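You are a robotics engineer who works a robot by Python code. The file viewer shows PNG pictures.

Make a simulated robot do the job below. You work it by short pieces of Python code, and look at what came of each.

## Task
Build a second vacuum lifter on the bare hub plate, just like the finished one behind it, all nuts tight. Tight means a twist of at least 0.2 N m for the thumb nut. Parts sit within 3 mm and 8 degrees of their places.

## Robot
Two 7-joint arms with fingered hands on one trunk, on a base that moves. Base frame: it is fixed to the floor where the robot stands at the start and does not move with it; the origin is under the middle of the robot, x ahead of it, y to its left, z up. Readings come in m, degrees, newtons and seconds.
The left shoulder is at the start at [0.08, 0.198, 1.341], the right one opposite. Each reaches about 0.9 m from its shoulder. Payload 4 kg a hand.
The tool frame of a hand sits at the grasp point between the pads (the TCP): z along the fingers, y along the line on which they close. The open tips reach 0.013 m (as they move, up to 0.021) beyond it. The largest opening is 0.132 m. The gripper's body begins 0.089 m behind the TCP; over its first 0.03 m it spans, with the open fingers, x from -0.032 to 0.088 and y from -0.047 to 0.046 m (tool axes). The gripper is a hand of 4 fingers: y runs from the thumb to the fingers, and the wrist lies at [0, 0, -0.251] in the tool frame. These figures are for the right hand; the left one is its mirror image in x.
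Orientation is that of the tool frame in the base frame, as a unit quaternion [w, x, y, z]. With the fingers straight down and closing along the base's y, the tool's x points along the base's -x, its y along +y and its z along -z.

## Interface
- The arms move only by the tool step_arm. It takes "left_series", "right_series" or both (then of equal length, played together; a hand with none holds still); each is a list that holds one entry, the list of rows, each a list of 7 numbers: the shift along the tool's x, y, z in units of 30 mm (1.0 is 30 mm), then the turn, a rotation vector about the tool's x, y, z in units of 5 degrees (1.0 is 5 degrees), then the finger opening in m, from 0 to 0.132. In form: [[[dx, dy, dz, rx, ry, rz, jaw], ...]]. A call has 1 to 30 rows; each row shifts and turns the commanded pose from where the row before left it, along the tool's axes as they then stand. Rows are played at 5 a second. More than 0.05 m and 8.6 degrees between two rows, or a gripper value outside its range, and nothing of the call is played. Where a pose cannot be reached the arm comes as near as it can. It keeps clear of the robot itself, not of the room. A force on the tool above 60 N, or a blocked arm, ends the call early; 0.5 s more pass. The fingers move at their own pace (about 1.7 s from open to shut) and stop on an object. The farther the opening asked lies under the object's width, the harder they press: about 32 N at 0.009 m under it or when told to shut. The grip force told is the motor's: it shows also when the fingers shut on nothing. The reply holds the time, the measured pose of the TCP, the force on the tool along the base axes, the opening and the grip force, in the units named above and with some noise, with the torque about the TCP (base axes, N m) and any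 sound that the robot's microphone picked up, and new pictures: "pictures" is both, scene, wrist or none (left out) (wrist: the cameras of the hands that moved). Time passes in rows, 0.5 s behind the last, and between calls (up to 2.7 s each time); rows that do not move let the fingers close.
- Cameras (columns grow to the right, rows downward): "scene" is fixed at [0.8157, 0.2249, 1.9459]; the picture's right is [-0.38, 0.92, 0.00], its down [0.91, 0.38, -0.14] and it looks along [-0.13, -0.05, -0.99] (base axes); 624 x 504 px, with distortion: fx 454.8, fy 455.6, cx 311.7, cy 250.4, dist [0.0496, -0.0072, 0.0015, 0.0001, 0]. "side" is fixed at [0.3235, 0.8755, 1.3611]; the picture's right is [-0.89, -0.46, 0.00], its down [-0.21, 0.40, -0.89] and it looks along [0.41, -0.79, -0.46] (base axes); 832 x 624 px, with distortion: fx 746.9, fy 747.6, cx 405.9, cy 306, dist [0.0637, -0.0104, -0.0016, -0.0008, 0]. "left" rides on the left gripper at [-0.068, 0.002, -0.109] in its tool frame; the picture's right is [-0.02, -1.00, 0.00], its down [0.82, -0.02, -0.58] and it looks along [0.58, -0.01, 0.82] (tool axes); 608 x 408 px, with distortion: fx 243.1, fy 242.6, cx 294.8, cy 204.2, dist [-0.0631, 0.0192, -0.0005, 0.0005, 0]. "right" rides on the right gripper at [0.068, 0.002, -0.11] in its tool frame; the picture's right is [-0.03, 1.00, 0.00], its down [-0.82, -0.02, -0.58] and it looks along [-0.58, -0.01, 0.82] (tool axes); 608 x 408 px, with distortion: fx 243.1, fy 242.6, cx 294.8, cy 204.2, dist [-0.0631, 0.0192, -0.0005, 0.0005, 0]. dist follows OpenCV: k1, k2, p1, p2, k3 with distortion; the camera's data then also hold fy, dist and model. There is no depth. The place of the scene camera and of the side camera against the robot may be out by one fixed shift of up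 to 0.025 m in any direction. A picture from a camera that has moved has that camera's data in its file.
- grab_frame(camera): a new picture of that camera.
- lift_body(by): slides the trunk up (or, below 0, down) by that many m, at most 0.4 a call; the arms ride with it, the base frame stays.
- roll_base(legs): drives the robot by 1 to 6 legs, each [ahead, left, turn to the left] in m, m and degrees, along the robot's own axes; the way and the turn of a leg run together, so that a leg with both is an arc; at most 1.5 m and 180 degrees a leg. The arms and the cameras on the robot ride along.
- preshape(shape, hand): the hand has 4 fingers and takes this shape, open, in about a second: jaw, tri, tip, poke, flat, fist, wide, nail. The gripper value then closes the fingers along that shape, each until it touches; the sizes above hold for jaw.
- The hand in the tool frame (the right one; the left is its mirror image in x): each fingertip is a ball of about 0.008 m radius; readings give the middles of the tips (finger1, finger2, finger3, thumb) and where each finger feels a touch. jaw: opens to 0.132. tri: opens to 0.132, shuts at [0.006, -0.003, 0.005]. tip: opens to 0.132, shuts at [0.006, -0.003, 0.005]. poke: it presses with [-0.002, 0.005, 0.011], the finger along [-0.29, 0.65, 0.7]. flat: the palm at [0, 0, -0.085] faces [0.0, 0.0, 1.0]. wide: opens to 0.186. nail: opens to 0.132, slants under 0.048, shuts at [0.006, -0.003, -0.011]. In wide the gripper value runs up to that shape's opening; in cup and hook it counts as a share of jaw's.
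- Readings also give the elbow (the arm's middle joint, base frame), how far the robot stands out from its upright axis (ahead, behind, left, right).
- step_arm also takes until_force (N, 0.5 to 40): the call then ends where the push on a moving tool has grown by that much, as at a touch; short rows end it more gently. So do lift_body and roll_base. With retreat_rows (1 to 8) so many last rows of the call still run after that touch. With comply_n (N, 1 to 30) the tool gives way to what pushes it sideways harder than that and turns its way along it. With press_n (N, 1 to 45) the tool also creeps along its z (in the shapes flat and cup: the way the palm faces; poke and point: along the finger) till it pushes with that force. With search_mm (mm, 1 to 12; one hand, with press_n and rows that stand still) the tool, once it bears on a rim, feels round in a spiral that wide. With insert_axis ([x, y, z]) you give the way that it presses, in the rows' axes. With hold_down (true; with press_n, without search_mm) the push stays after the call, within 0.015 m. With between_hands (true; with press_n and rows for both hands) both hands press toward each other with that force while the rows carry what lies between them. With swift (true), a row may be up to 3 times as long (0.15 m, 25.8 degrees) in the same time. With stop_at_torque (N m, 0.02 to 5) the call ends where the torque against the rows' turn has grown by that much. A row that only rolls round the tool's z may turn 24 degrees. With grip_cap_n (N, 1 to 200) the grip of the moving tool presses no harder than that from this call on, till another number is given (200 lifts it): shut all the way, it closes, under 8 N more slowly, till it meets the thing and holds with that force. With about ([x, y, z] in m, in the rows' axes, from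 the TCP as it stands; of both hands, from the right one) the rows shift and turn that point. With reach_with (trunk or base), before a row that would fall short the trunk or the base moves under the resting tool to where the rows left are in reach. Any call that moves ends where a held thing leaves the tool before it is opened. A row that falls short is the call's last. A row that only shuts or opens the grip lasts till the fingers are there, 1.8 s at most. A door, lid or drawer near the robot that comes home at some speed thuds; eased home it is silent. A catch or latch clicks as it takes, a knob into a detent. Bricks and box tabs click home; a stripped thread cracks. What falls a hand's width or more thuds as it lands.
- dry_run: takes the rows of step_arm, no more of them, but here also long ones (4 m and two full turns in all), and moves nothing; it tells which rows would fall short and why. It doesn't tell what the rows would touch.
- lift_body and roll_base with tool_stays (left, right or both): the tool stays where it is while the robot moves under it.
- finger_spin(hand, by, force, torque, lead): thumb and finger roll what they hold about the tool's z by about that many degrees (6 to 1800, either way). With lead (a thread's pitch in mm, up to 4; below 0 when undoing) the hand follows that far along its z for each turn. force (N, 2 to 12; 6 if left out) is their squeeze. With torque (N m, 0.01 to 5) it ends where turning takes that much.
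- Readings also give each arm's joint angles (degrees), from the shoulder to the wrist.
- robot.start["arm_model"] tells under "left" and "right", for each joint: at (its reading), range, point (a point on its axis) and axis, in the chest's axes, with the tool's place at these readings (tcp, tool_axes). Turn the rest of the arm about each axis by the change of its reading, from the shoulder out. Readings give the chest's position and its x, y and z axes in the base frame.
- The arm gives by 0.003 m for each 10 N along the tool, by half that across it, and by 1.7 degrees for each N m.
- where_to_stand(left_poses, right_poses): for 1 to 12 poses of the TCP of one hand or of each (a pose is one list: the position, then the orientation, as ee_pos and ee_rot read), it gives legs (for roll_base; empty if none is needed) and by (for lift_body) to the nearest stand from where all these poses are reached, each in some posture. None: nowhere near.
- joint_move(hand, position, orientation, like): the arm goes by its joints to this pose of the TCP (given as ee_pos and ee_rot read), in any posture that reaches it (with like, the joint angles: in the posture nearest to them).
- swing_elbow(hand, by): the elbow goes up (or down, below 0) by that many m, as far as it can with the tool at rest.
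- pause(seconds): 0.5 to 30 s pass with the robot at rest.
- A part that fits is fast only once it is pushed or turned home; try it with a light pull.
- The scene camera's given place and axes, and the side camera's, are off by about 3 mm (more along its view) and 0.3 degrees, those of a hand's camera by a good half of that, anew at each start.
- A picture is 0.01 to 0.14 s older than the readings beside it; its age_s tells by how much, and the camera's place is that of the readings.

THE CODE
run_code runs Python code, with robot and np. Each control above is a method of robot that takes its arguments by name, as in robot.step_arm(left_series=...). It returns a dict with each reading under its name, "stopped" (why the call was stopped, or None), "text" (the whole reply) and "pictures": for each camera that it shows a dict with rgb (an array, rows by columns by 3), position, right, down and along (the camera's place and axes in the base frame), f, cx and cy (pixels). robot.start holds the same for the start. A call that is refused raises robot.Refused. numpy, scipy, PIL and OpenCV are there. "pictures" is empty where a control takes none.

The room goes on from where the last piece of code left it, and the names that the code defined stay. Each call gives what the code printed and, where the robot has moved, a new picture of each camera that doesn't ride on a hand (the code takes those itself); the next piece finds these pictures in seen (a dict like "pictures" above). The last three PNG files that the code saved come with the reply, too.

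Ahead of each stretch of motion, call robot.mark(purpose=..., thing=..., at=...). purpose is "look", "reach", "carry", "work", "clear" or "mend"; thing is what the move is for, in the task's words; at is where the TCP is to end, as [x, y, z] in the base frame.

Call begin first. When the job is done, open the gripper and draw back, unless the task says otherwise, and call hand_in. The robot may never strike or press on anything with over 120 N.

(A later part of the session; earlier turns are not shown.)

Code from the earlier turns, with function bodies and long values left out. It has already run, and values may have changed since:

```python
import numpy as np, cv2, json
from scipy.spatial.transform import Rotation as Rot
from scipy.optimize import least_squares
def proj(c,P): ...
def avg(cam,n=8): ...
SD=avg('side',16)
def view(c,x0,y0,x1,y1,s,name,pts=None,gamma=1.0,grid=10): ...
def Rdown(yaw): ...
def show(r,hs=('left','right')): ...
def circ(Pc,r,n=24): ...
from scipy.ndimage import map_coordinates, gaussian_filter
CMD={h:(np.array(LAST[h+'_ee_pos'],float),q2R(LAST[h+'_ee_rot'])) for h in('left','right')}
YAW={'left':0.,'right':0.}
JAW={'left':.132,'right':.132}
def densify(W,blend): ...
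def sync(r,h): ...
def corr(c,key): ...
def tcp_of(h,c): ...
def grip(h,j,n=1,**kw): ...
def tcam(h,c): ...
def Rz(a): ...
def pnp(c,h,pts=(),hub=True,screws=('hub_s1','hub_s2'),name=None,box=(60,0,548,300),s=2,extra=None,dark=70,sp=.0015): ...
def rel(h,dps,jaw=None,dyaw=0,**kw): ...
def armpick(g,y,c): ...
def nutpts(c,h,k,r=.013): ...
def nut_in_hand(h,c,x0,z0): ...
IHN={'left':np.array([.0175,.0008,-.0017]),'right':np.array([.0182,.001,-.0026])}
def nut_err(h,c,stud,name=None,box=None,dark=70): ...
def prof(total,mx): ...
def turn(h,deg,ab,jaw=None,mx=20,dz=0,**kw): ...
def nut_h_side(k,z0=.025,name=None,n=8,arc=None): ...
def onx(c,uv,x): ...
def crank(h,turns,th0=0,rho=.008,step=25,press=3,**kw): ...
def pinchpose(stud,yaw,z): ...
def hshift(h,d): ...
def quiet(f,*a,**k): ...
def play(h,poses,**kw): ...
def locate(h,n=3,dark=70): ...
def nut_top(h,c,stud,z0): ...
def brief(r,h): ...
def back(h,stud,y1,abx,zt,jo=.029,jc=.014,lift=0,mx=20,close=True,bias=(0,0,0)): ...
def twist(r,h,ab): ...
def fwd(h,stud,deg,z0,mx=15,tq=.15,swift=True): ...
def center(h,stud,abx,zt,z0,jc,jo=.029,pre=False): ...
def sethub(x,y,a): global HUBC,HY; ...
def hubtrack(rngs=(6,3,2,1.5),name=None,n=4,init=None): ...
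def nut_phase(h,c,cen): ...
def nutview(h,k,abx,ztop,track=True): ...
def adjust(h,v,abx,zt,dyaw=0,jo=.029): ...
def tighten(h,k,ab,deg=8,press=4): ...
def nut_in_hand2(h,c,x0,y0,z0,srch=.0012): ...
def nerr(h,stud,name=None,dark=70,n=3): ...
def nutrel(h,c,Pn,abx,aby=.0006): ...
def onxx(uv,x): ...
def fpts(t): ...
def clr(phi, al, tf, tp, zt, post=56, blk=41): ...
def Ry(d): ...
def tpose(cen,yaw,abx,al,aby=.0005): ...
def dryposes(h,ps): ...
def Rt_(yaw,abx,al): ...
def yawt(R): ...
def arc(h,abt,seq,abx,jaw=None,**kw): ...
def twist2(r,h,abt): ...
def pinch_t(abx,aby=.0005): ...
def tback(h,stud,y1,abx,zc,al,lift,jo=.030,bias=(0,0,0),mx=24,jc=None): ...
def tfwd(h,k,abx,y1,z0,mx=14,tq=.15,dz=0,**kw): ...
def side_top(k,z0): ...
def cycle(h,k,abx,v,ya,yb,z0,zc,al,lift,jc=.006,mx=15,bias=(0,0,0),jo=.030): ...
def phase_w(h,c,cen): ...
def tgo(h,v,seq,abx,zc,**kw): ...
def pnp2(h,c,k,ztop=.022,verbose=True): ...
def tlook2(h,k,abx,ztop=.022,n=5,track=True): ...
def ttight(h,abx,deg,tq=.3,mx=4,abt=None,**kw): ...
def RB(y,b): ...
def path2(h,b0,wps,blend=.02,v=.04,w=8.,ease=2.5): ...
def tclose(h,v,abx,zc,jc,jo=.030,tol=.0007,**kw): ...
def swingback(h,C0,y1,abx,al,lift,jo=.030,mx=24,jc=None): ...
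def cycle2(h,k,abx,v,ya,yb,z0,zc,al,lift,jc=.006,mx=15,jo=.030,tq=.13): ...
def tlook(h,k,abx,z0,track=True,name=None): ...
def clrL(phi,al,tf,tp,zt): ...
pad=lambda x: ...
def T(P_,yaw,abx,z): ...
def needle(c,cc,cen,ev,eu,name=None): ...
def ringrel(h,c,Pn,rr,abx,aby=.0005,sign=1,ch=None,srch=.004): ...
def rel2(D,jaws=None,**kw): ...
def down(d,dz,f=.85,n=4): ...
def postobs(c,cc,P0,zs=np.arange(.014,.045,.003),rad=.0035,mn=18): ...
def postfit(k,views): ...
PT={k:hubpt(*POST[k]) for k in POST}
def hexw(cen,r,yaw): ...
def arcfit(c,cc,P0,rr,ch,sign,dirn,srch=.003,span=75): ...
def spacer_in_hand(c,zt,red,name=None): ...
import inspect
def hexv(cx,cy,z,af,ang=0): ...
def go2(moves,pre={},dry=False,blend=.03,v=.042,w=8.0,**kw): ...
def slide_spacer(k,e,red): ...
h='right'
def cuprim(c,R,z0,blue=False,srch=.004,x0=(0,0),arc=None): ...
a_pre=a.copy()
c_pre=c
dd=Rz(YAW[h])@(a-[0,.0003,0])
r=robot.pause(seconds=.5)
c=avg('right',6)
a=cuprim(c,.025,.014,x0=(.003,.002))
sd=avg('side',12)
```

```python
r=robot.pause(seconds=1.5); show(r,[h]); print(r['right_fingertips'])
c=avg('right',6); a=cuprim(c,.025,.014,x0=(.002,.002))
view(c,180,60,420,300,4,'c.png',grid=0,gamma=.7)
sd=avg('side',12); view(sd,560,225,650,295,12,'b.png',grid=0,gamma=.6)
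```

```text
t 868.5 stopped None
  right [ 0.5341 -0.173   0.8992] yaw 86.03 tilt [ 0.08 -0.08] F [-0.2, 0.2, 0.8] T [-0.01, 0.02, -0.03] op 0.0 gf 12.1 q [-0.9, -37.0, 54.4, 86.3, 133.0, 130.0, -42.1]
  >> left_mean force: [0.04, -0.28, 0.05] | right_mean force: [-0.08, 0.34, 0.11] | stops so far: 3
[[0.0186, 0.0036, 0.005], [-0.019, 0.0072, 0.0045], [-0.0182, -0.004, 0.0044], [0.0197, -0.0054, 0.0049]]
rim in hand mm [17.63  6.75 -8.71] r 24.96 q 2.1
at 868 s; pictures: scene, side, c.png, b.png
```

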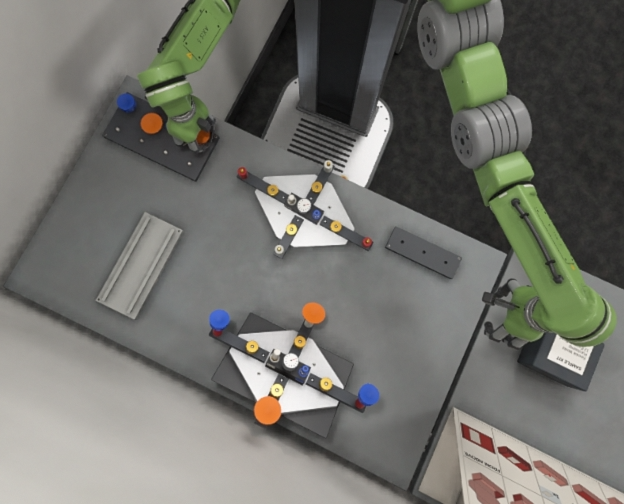

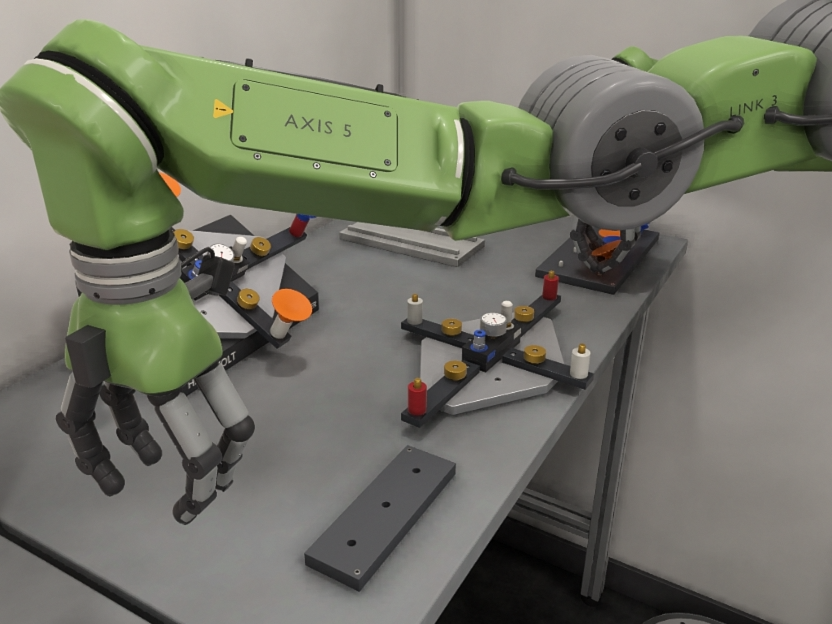

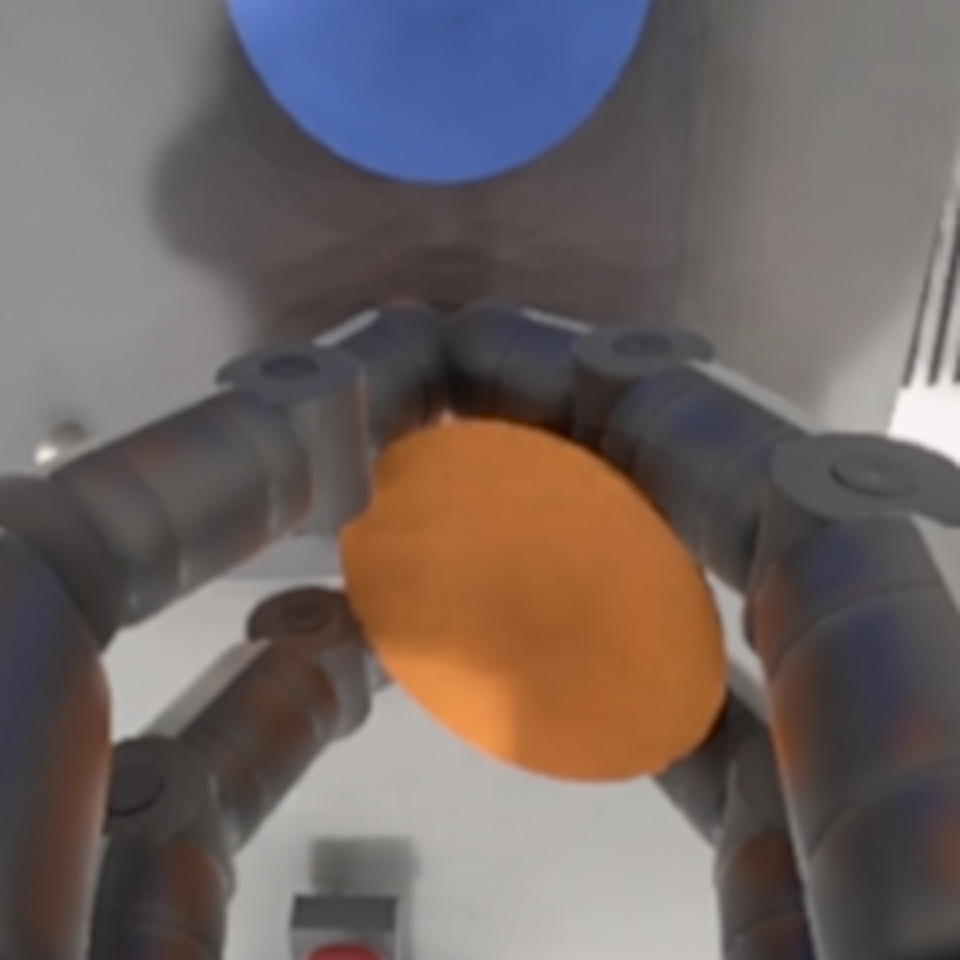

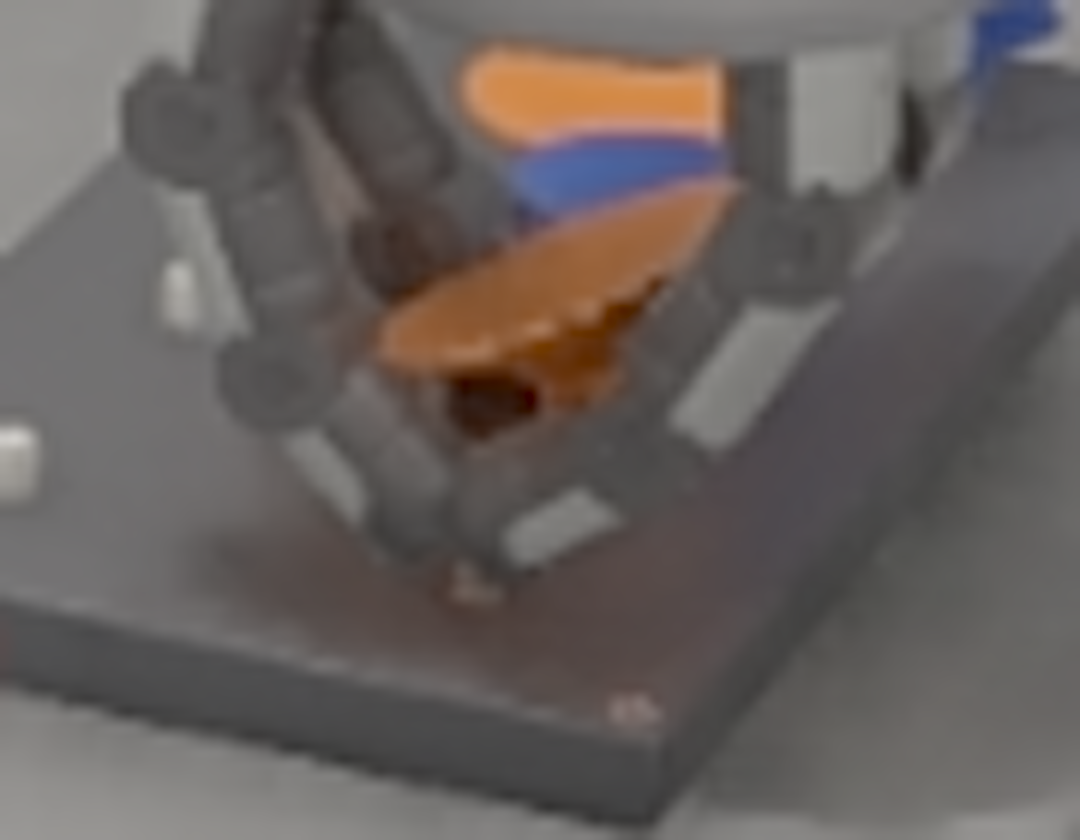

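```python
def rimfit(c,R,x0,blue=False,name=None,off=0.0):
    """5-dof rim fit in the hand frame: centre, tilt (deg) of the axis toward +x,+y"""
    tc=tcam('right',c); im=c['rgbf']; G=im@np.array((-1,0,1) if blue else (1,0,-1),np.float32); G=G/(im.sum(2)/3+25)
    x=np.array(list(x0)+[0,0][:5-len(x0)],float); an=np.radians(np.arange(0,360,3.))
    def ring(x,rr=R):
        Rr=Rot.from_rotvec(np.radians([-x[4],x[3],0])).as_matrix(); return x[:3]+(np.c_[np.cos(an),np.sin(an),0*an]*rr)@Rr.T
    for rng in (9,4,2,1.5):
        uv=proj(tc,ring(x)); n=proj(tc,ring(x,R*1.02))-uv; t=np.roll(uv,-1,0)-np.roll(uv,1,0); nn=np.c_[t[:,1],-t[:,0]]; nn/=np.linalg.norm(nn,axis=1)[:,None]; nn*=np.sign((nn*n).sum(1))[:,None]
        s=np.arange(-rng-1,rng+1.01,.1); Q=uv[:,None]+nn[:,None]*s[None,:,None]; V=map_coordinates(gaussian_filter(G,.5),[Q[...,1],Q[...,0]],order=3,mode='nearest')
        D=V[:,:-20]-V[:,20:]; j=D.argmax(1); st=D.max(1); pt=uv+nn*s[10:-10][j][:,None]; ok=(st>.4*np.percentile(st,70))&(j>0)&(j<D.shape[1]-1)
        f=lambda x:((proj(tc,ring(x))-pt)*nn).sum(1)[ok]
        so=least_squares(f,x,x_scale=[1e-3]*3+[1,1],loss='cauchy',f_scale=max(.15,rng/8)); x=so.x
    print('rim mm',np.round(x[:3]*1000,2),'tilt',np.round(x[3:],1),'n',ok.sum(),'med %.2f'%np.median(np.abs(so.fun)))
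    if name: view(c,220,110,380,270,6,name,pts=proj(tc,ring(x)[::2]),grid=0,gamma=.7)
    return x
x_up=rimfit(c_pre,.025,a_pre)
x_now=rimfit(c,.025,[.003,.008,.021,5,-28],name='a.png')
r=grip(h,.017,n=3)
c=avg('right',6); x=rimfit(c,.025,[.001,.002,.011,0,-5],name='c.png')
sd=avg('side',12); view(sd,560,225,650,295,12,'b.png',grid=0,gamma=.6)
```

```text
rim mm [ 0.08 -0.12 -2.57] tilt [-1.   0.9] n 120 med 0.20
rim mm [ 1.84  6.62 19.26] tilt [ -1.1 -30.1] n 92 med 0.24
t 869.8 stopped None
  right [ 0.5341 -0.173   0.8992] yaw 86.03 tilt [ 0.08 -0.08] F [-0.7, -0.1, -0.3] T [-0.02, -0.02, 0.03] op 0.0179 gf 0.1 q [-0.9, -37.0, 54.4, 86.3, 133.0, 130.0, -42.1]
  >> left_mean force: [-0.06, 0.08, -0.13] | right_mean force: [0.05, -0.08, -0.01] | right joints allow a turn about the tool's z of: [220.0, -140.0] | stops so far: 3
  tips [[0.0175, 0.0168, 0.0053], [-0.0179, 0.016, 0.0045], [-0.0176, -0.0168, 0.0053], [0.0194, -0.016, 0.0052]]
rim mm [1.47 4.46 6.68] tilt [-5.3 -8.3] n 106 med 0.17
at 870 s; pictures: scene, side, a.png, c.png, b.png
```

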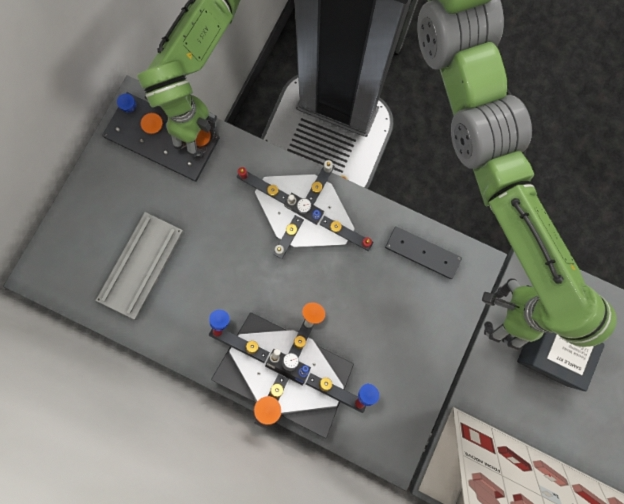

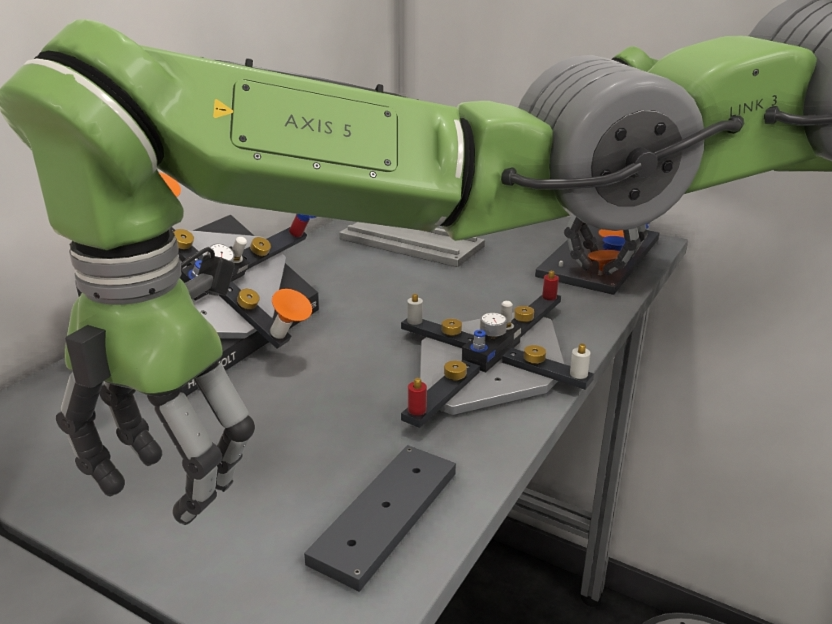

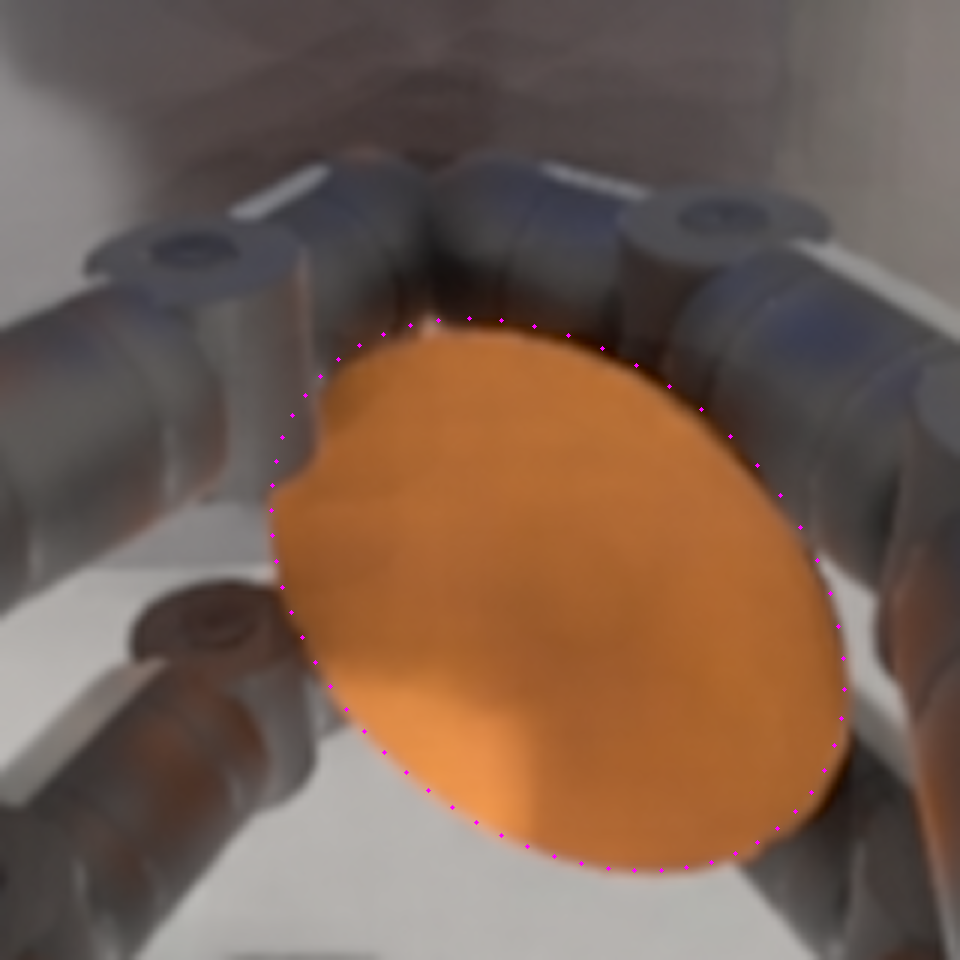

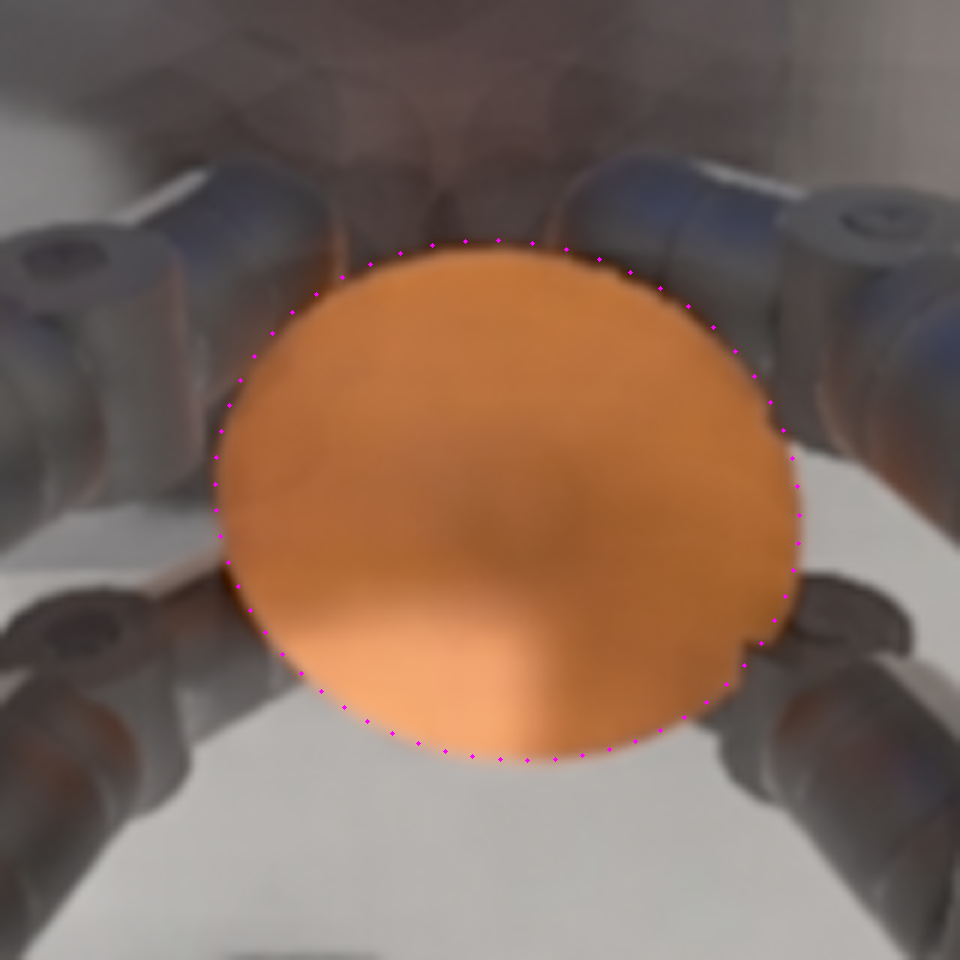

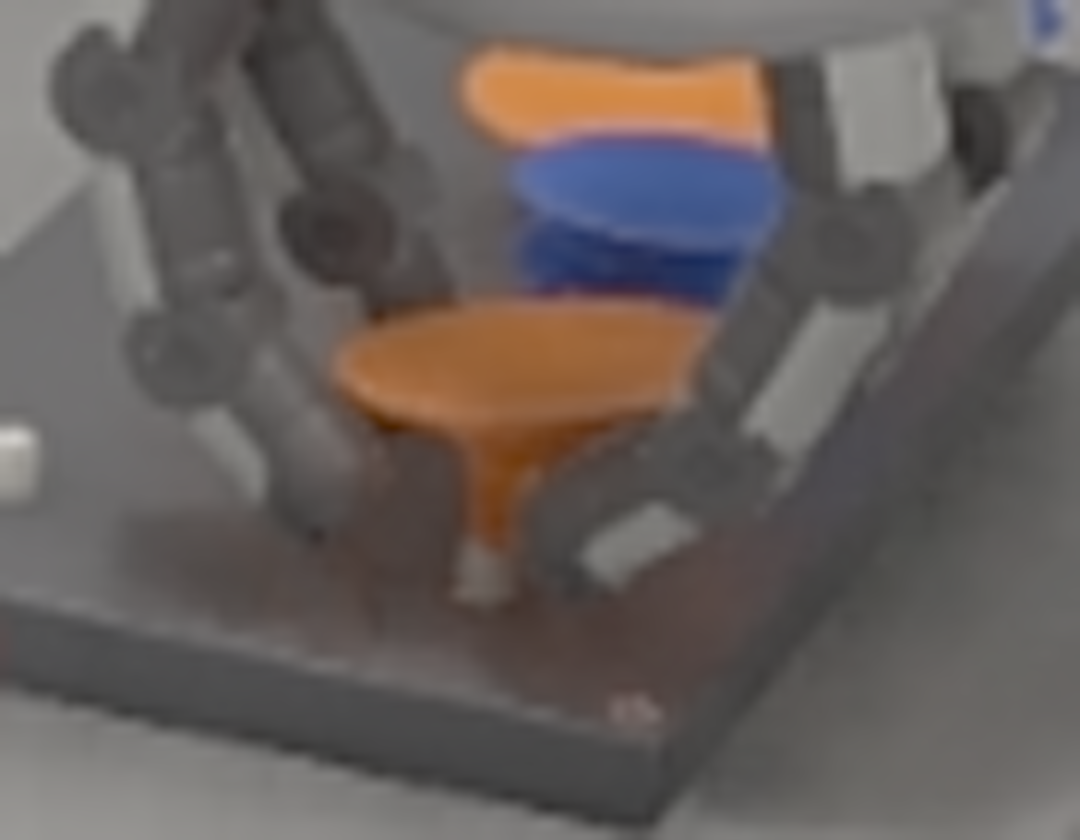

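```python
src=inspect.getsource(rimfit).replace("; G=G/(im.sum(2)/3+25)",""); exec(src)
x_up=rimfit(c_pre,.025,a_pre); x0_=rimfit(c,.025,x)
robot.mark(purpose='carry',thing='first orange cup to the far post',at=[0.706,0.104,0.93])
r=rel(h,[[0,0,.002],[0,0,.004],[0,0,.005],[0,0,.003]])
c=avg('right',6); x=rimfit(c,.025,x0_,name='c.png')
sd=avg('side',12); view(sd,560,215,650,295,12,'b.png',grid=0,gamma=.6)
```

```text
rim mm [ 1.34 -0.06 -3.77] tilt [-0.6  0.6] n 120 med 0.10
rim mm [2.03 4.61 6.79] tilt [-3.8 -8.4] n 118 med 0.10
t 871.1 stopped None
  right [ 0.5339 -0.1725  0.9146] yaw 86.03 tilt [ 0.16 -0.01] F [-0.2, 0.5, 0.0] T [-0.01, 0.02, 0.0] op 0.0179 gf 0.1 q [-0.9, -38.3, 57.1, 86.7, 130.9, 133.2, -44.3]
  >> right joints allow a turn about the tool's z of: [230.0, -140.0] | stops so far: 3
rim mm [2.22 4.66 6.43] tilt [-4.2 -8.6] n 118 med 0.10
at 871 s; pictures: scene, side, c.png, b.png
```

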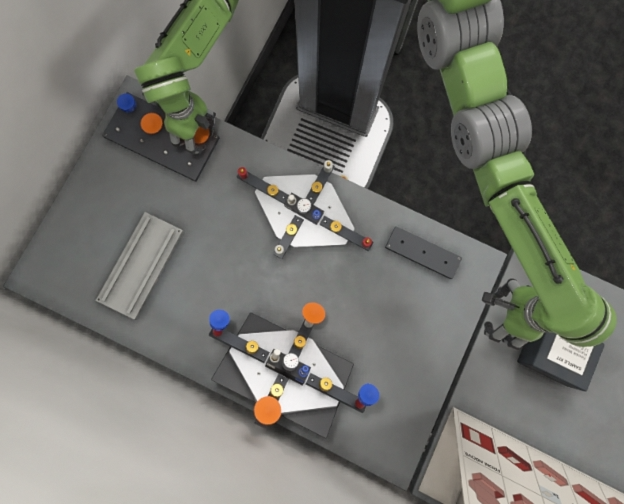

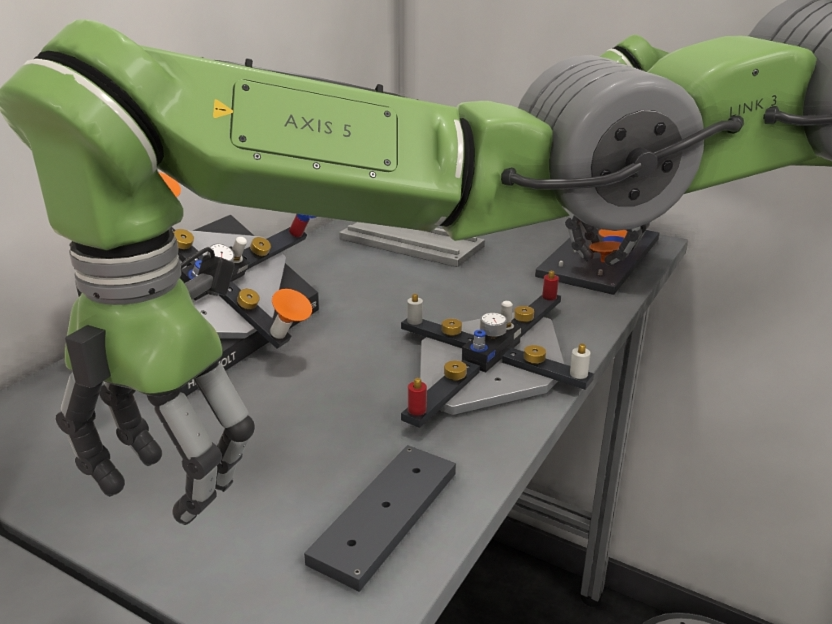

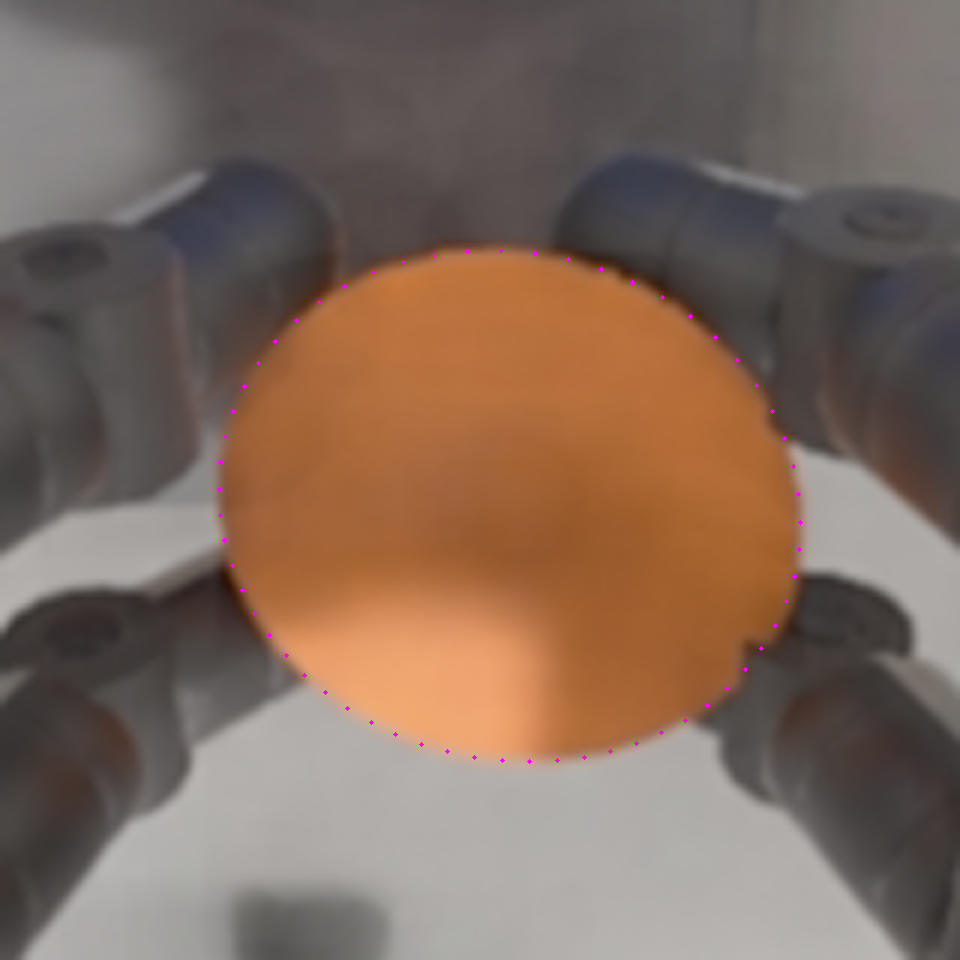

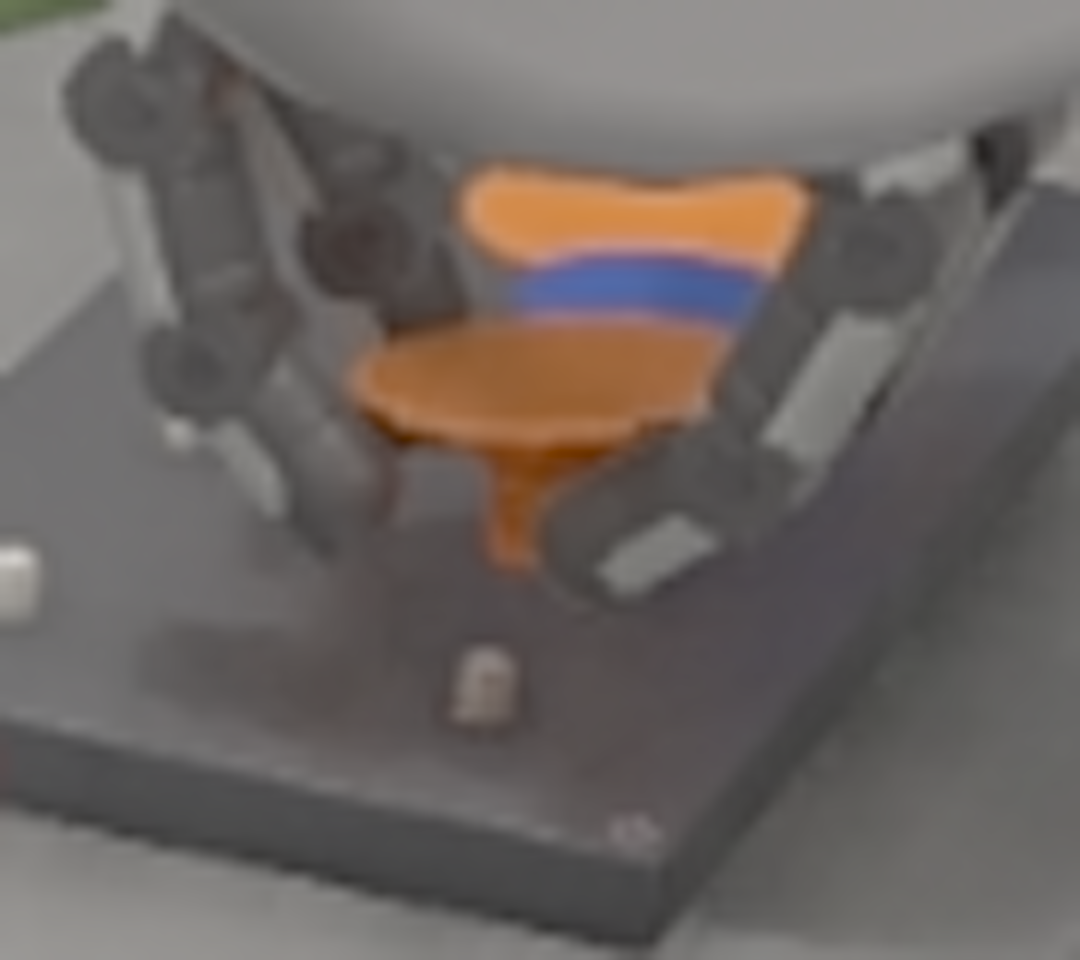

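```python
def goT(h,wps,rv_end,pre=(),dry=False,blend=.03,v=.038,w=7.0,ease=3.0,**kw):
    """as go2 for one hand; ends with the hand leaning by rv_end (rotvec in the hand frame)"""
    p0,R0=CMD[h]; y0=YAW[h]; rv0=Rot.from_matrix(Rz(y0).T@R0@Rdown(0).T).as_rotvec(); poses=[]; p=p0.copy()
    for z in pre: p=p+[0,0,z]; poses.append((p,R0,JAW[h]))
    W=np.array([np.r_[p,y0,JAW[h]]]+[np.r_[q,y,j] for q,y,j in wps]); D=densify(W,blend)
    dl=np.maximum(np.maximum(np.linalg.norm(np.diff(D[:,:3],axis=0),axis=1)/v,np.abs(np.diff(D[:,3]))/w),1e-6); S=np.r_[0,np.cumsum(dl)]
    n=max(2,int(np.ceil(S[-1]+min(ease,S[-1]+1)))); ea=min(max(n-S[-1],1e-3),n/2); t=np.arange(1,n+1.)
    u=np.where(t<ea,t*t/(2*ea),np.where(t>n-ea,n-ea-(n-t)**2/(2*ea),t-ea/2))/(n-ea)*S[-1]
    Q=np.array([np.interp(u,S,D[:,i]) for i in range(5)]).T
    for q,s in zip(Q,np.clip((u/S[-1]-.15)/.7,0,1)):
        poses.append((q[:3],Rz(q[3])@Rot.from_rotvec(rv0*(1-s)+np.array(rv_end)*s).as_matrix()@Rdown(0),float(q[4])))
    if dry:
        print(len(poses),'rows:',dryposes(h,[(a,b) for a,b,_ in poses])); return dryposes(h,[(a,b) for a,b,_ in poses])
    r=play(h,poses,**kw); YAW[h]=Q[-1,3]
    if r['stopped']: sync(r,h)
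    show(r,[h]); return r
BIAS=np.array([-.6,.6])
def cupaxis(x,H,bias=BIAS):
    tl=x[3:]-bias; u=Rot.from_rotvec(np.radians([-tl[1],tl[0],0])).apply([0,0,1]); return u,x[:3]-H*u,-np.radians([-tl[1],tl[0],0])
u,nb,rv=cupaxis(x,.022); print(u,nb,np.degrees(rv))
yF=26; Rh=Rz(yF)@Rot.from_rotvec(rv).as_matrix(); print(Rh@u)
tF=PT['F']+[0,0,.048+.010]-Rh@nb; print(tF)
pR=CMD[h][0]; j=JAW[h]
wps=[(np.array([pR[0]+.015,pR[1]+.005,.955]),82,j),(np.r_[tF[:2]+[-.012,-.02],.962],yF,j),(tF,yF,j)]
t=goT(h,wps,rv,dry=True)
if 'every row is in reach' in t:
    r=goT(h,wps,rv)
    c=avg('right',6); x=rimfit(c,.025,x); u,nb,_=cupaxis(x,.022); IHN[h]=nb
    e,c=nerr(h,PT['F']+[0,0,.048],n=5); p,Rt=tcp_of(h,c); print('cup axis in base',np.degrees((Rt@Rdown(0).T@u)[:2]))
    view(c,150,20,450,300,3,'a.png',pts=proj(corr(c,'right'),circ(PT['F']+[0,0,.010],.01)),grid=0,gamma=.7)
    sd=avg('side',12); view(sd,380,250,450,335,11,'b.png',grid=0,gamma=.6)
```

```text
[-0.0622 -0.1597  0.9852] [ 0.0036  0.0082 -0.0152] [-9.1934  3.5795 -0.    ]
[ 0. -0.  1.]
[0.7061 0.0982 0.9488]
13 rows: every row is in reach
t 874.1 stopped None
  right [0.7053 0.0975 0.9474] yaw 26.40 tilt [  0.8 -10. ] F [-0.1, -1.0, -0.2] T [-0.04, 0.0, -0.02] op 0.0179 gf 0.0 q [-34.9, 34.1, 17.7, 47.3, 123.5, 130.9, 49.5]
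  >> right joints allow a turn about the tool's z of: [120.0, -230.0] | stops so far: 3
rim mm [2.24 4.68 6.26] tilt [-3.5 -9.3] n 118 med 0.16
tcp [0.7057 0.0964 0.9495] yaw 26.4 err mm [-0.81 -1.67 10.49]
cup axis in base [ 1.0967 -0.3683]
at 874 s; pictures: scene, side, a.png, b.png
```

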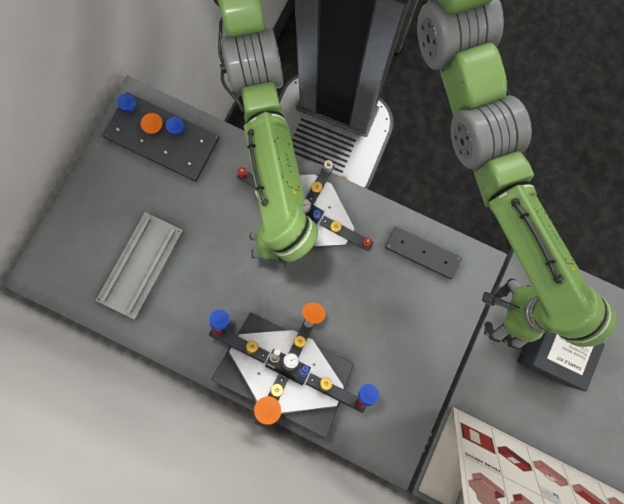

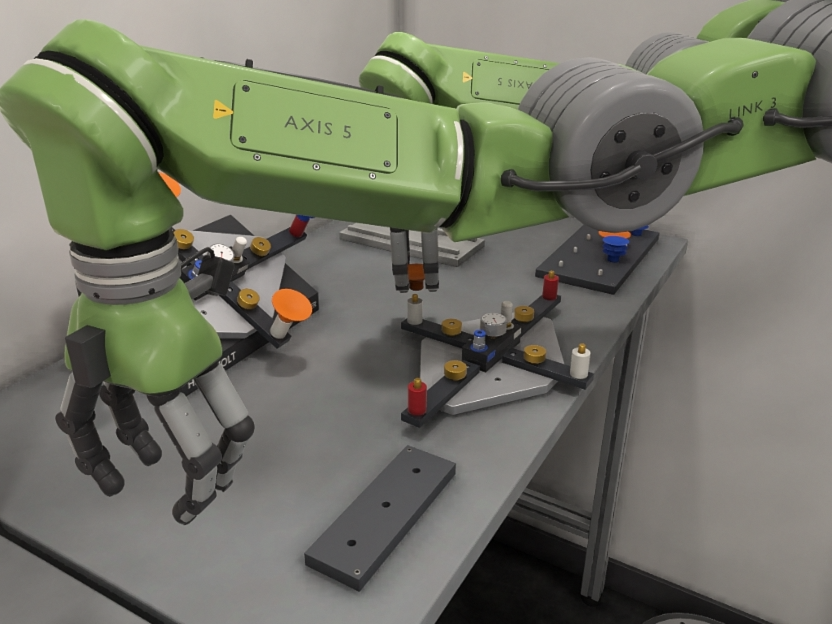

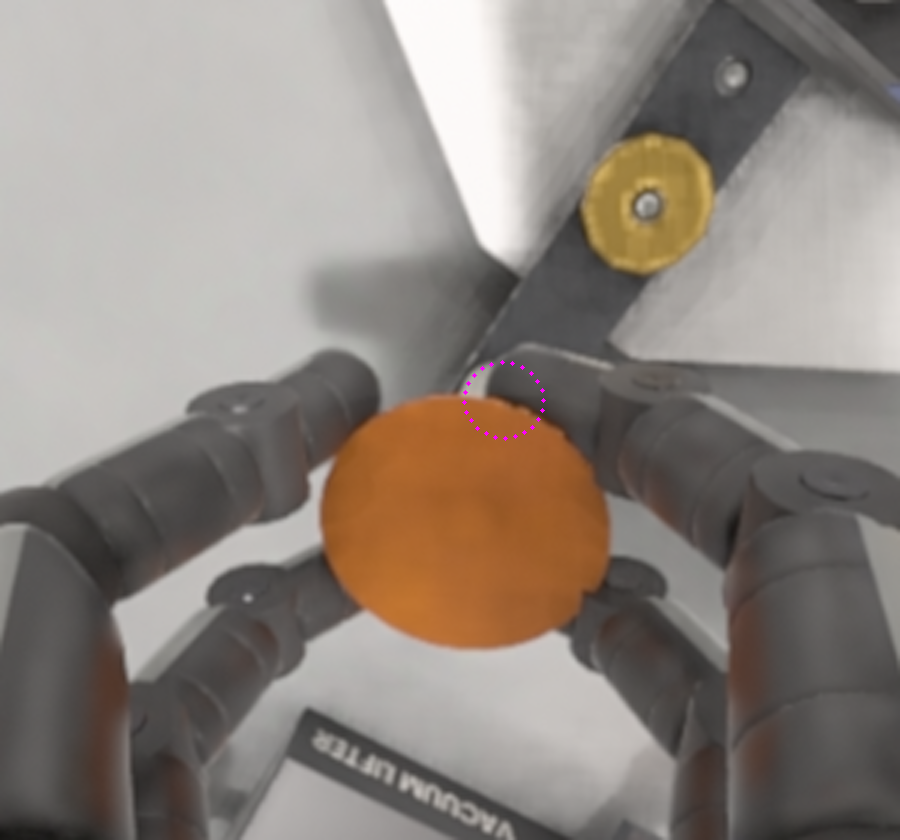

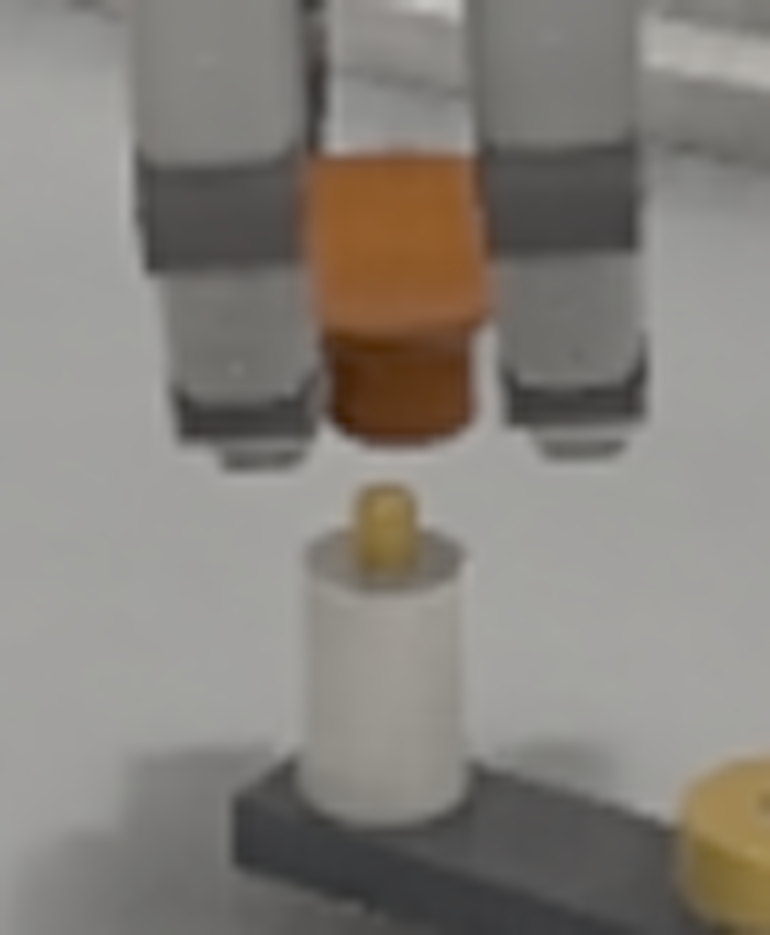

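```python
def sidecheck(k,zneck,blue=False,name='b.png',n=10):
    """neck against post across the side camera's view, mm to the picture's right"""
    sd=avg('side',n); cs=corr(SD,'side'); g=sd['rgbf']; uv=proj(cs,[PT[k]+[0,0,.0435],np.r_[PT[k][:2],zneck]]); out=[]
    s=np.linalg.norm(proj(cs,PT[k]+[0,0,.045]+.001*cs['right'])[0]-proj(cs,PT[k]+[0,0,.045])[0])
    for (u0,v0),kind in zip(uv,('post','neck')):
        us=u0+np.arange(-14,14.01,.1)*s; row=np.stack([np.mean([map_coordinates(g[...,i],[np.full(len(us),v0+dv),us],order=1) for dv in(-.5,0,.5)],0) for i in range(3)],1)
        v=(row[:,1]-row[:,2]) if kind=='post' else ((row[:,2]-row[:,0]) if blue else (row[:,0]-row[:,2]))/(row.sum(1)/3+40)
        m=v>(v.max()+np.percentile(v,10))/2 if kind=='post' else v>.35*v.max()
        out.append(((us[m][0]+us[m][-1])/2-u0)/s); out.append((us[m][-1]-us[m][0])/s)
    print('side: post %.2f (w %.1f) neck %.2f (w %.1f) -> %.2f mm'%(*out,out[2]-out[0]))
    view(sd,uv[0][0]-35,uv[0][1]-45,uv[0][0]+35,uv[0][1]+40,11,name,grid=0,gamma=.6); return out[2]-out[0]
def cupcheck(k,R,H,x,blue=False,bias=BIAS):
    c=avg('right',6); x=rimfit(c,R,x,blue=blue); u,nb,_=cupaxis(x,H,bias); IHN['right']=nb
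    quiet(pnp,c,'right'); p,Rt=tcp_of('right',c); Rh=Rt@Rdown(0).T; e=p+Rh@nb-(PT[k]+[0,0,.048]); rt=corr(SD,'side')['right']
    print('neck err mm',np.round(e*1000,2),'across side view %.2f'%(e@rt*1000),'axis',np.round(np.degrees((Rh@u)[:2]),1)); return x,e,c
sidecheck('F',PT['F'][2]+.048+e[2]+.001)
r=rel(h,down(-e,-(e[2]-.0035),f=.85,n=4))
x,e,c=cupcheck('F',.025,.022,x); sidecheck('F',PT['F'][2]+.048+e[2]+.001)
```

```text
side: post -0.10 (w 7.2) neck 1.80 (w 16.8) -> 1.90 mm
t 876.0 stopped None
  right [0.707  0.0988 0.9415] yaw 26.17 tilt [  0.78 -10.01] F [-0.2, -0.2, -0.1] T [0.01, 0.0, 0.05] op 0.0179 gf 0.0 q [-34.9, 34.8, 16.3, 47.0, 124.8, 128.9, 51.0]
  >> right joints allow a turn about the tool's z of: [120.0, -230.0] | stops so far: 3
rim mm [2.21 4.68 6.32] tilt [-3.4 -9.4] n 118 med 0.15
neck err mm [ 0.14 -0.56  3.01] across side view 0.14 axis [ 1.  -0.3]
side: post -0.15 (w 7.5) neck 0.10 (w 16.6) -> 0.25 mm
at 876 s; pictures: scene, side, b.png
```

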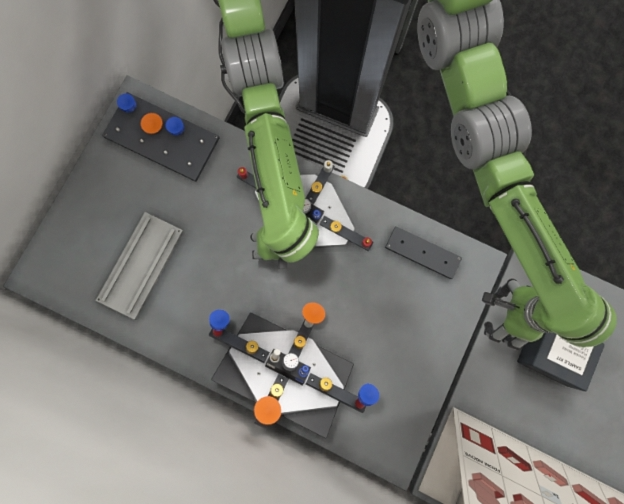

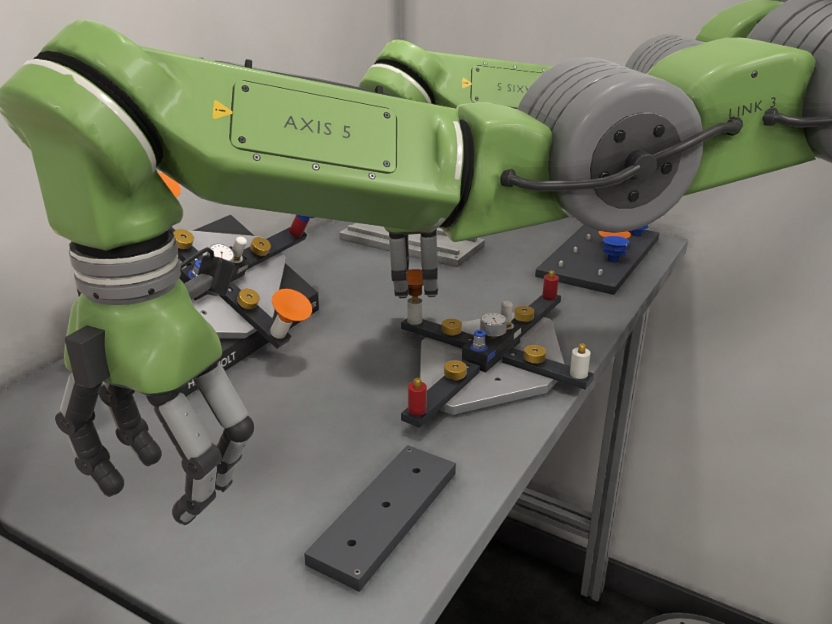

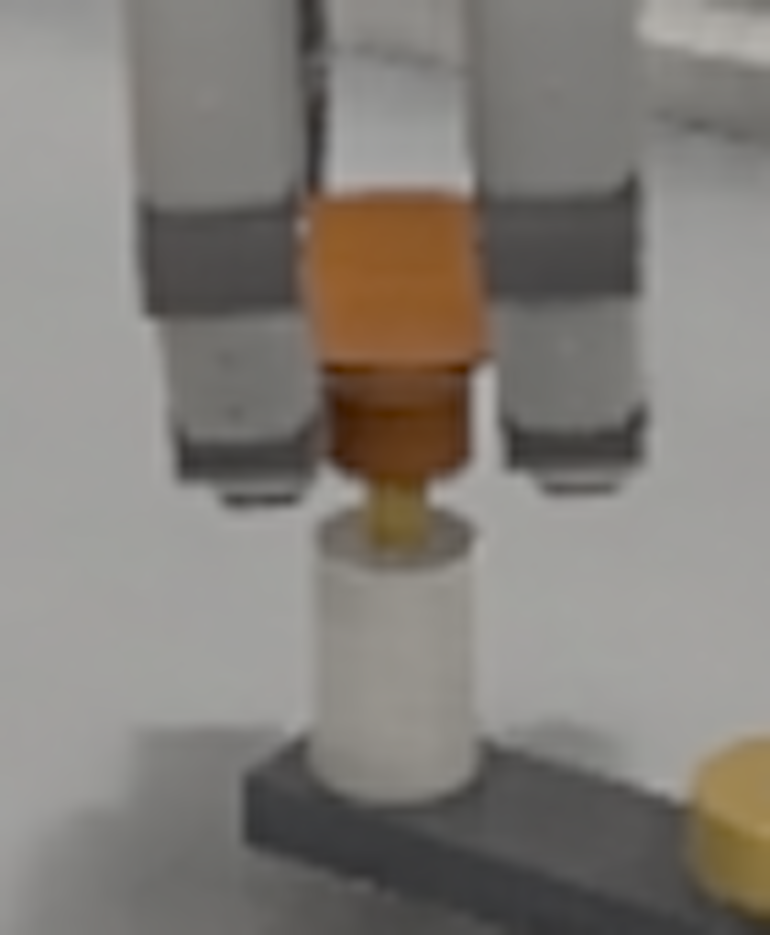

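```python
r=rel(h,[[-.0001,.0003,-.001],[0,0,-.002],[0,0,-.0025],[0,0,-.0025]],until_force=2.5)
x,e,c=cupcheck('F',.025,.022,x)
sd=avg('side',10); view(sd,380,255,450,340,11,'b.png',grid=0,gamma=.6)
```

```text
t 877.2 stopped None
  right [0.7066 0.1002 0.93  ] yaw 26.28 tilt [ 0.9  -9.98] F [0.1, 0.4, 0.0] T [-0.02, -0.01, 0.02] op 0.0179 gf 0.0 q [-35.0, 35.5, 14.6, 46.5, 126.2, 126.7, 52.7]
  >> right joints allow a turn about the tool's z of: [120.0, -240.0] | stops so far: 3
rim mm [2.75 4.59 6.05] tilt [ -4.1 -10.2] n 118 med 0.18
neck err mm [ 0.61  0.09 -5.15] across side view -0.60 axis [ 0.8 -1.3]
at 877 s; pictures: scene, side, b.png
```

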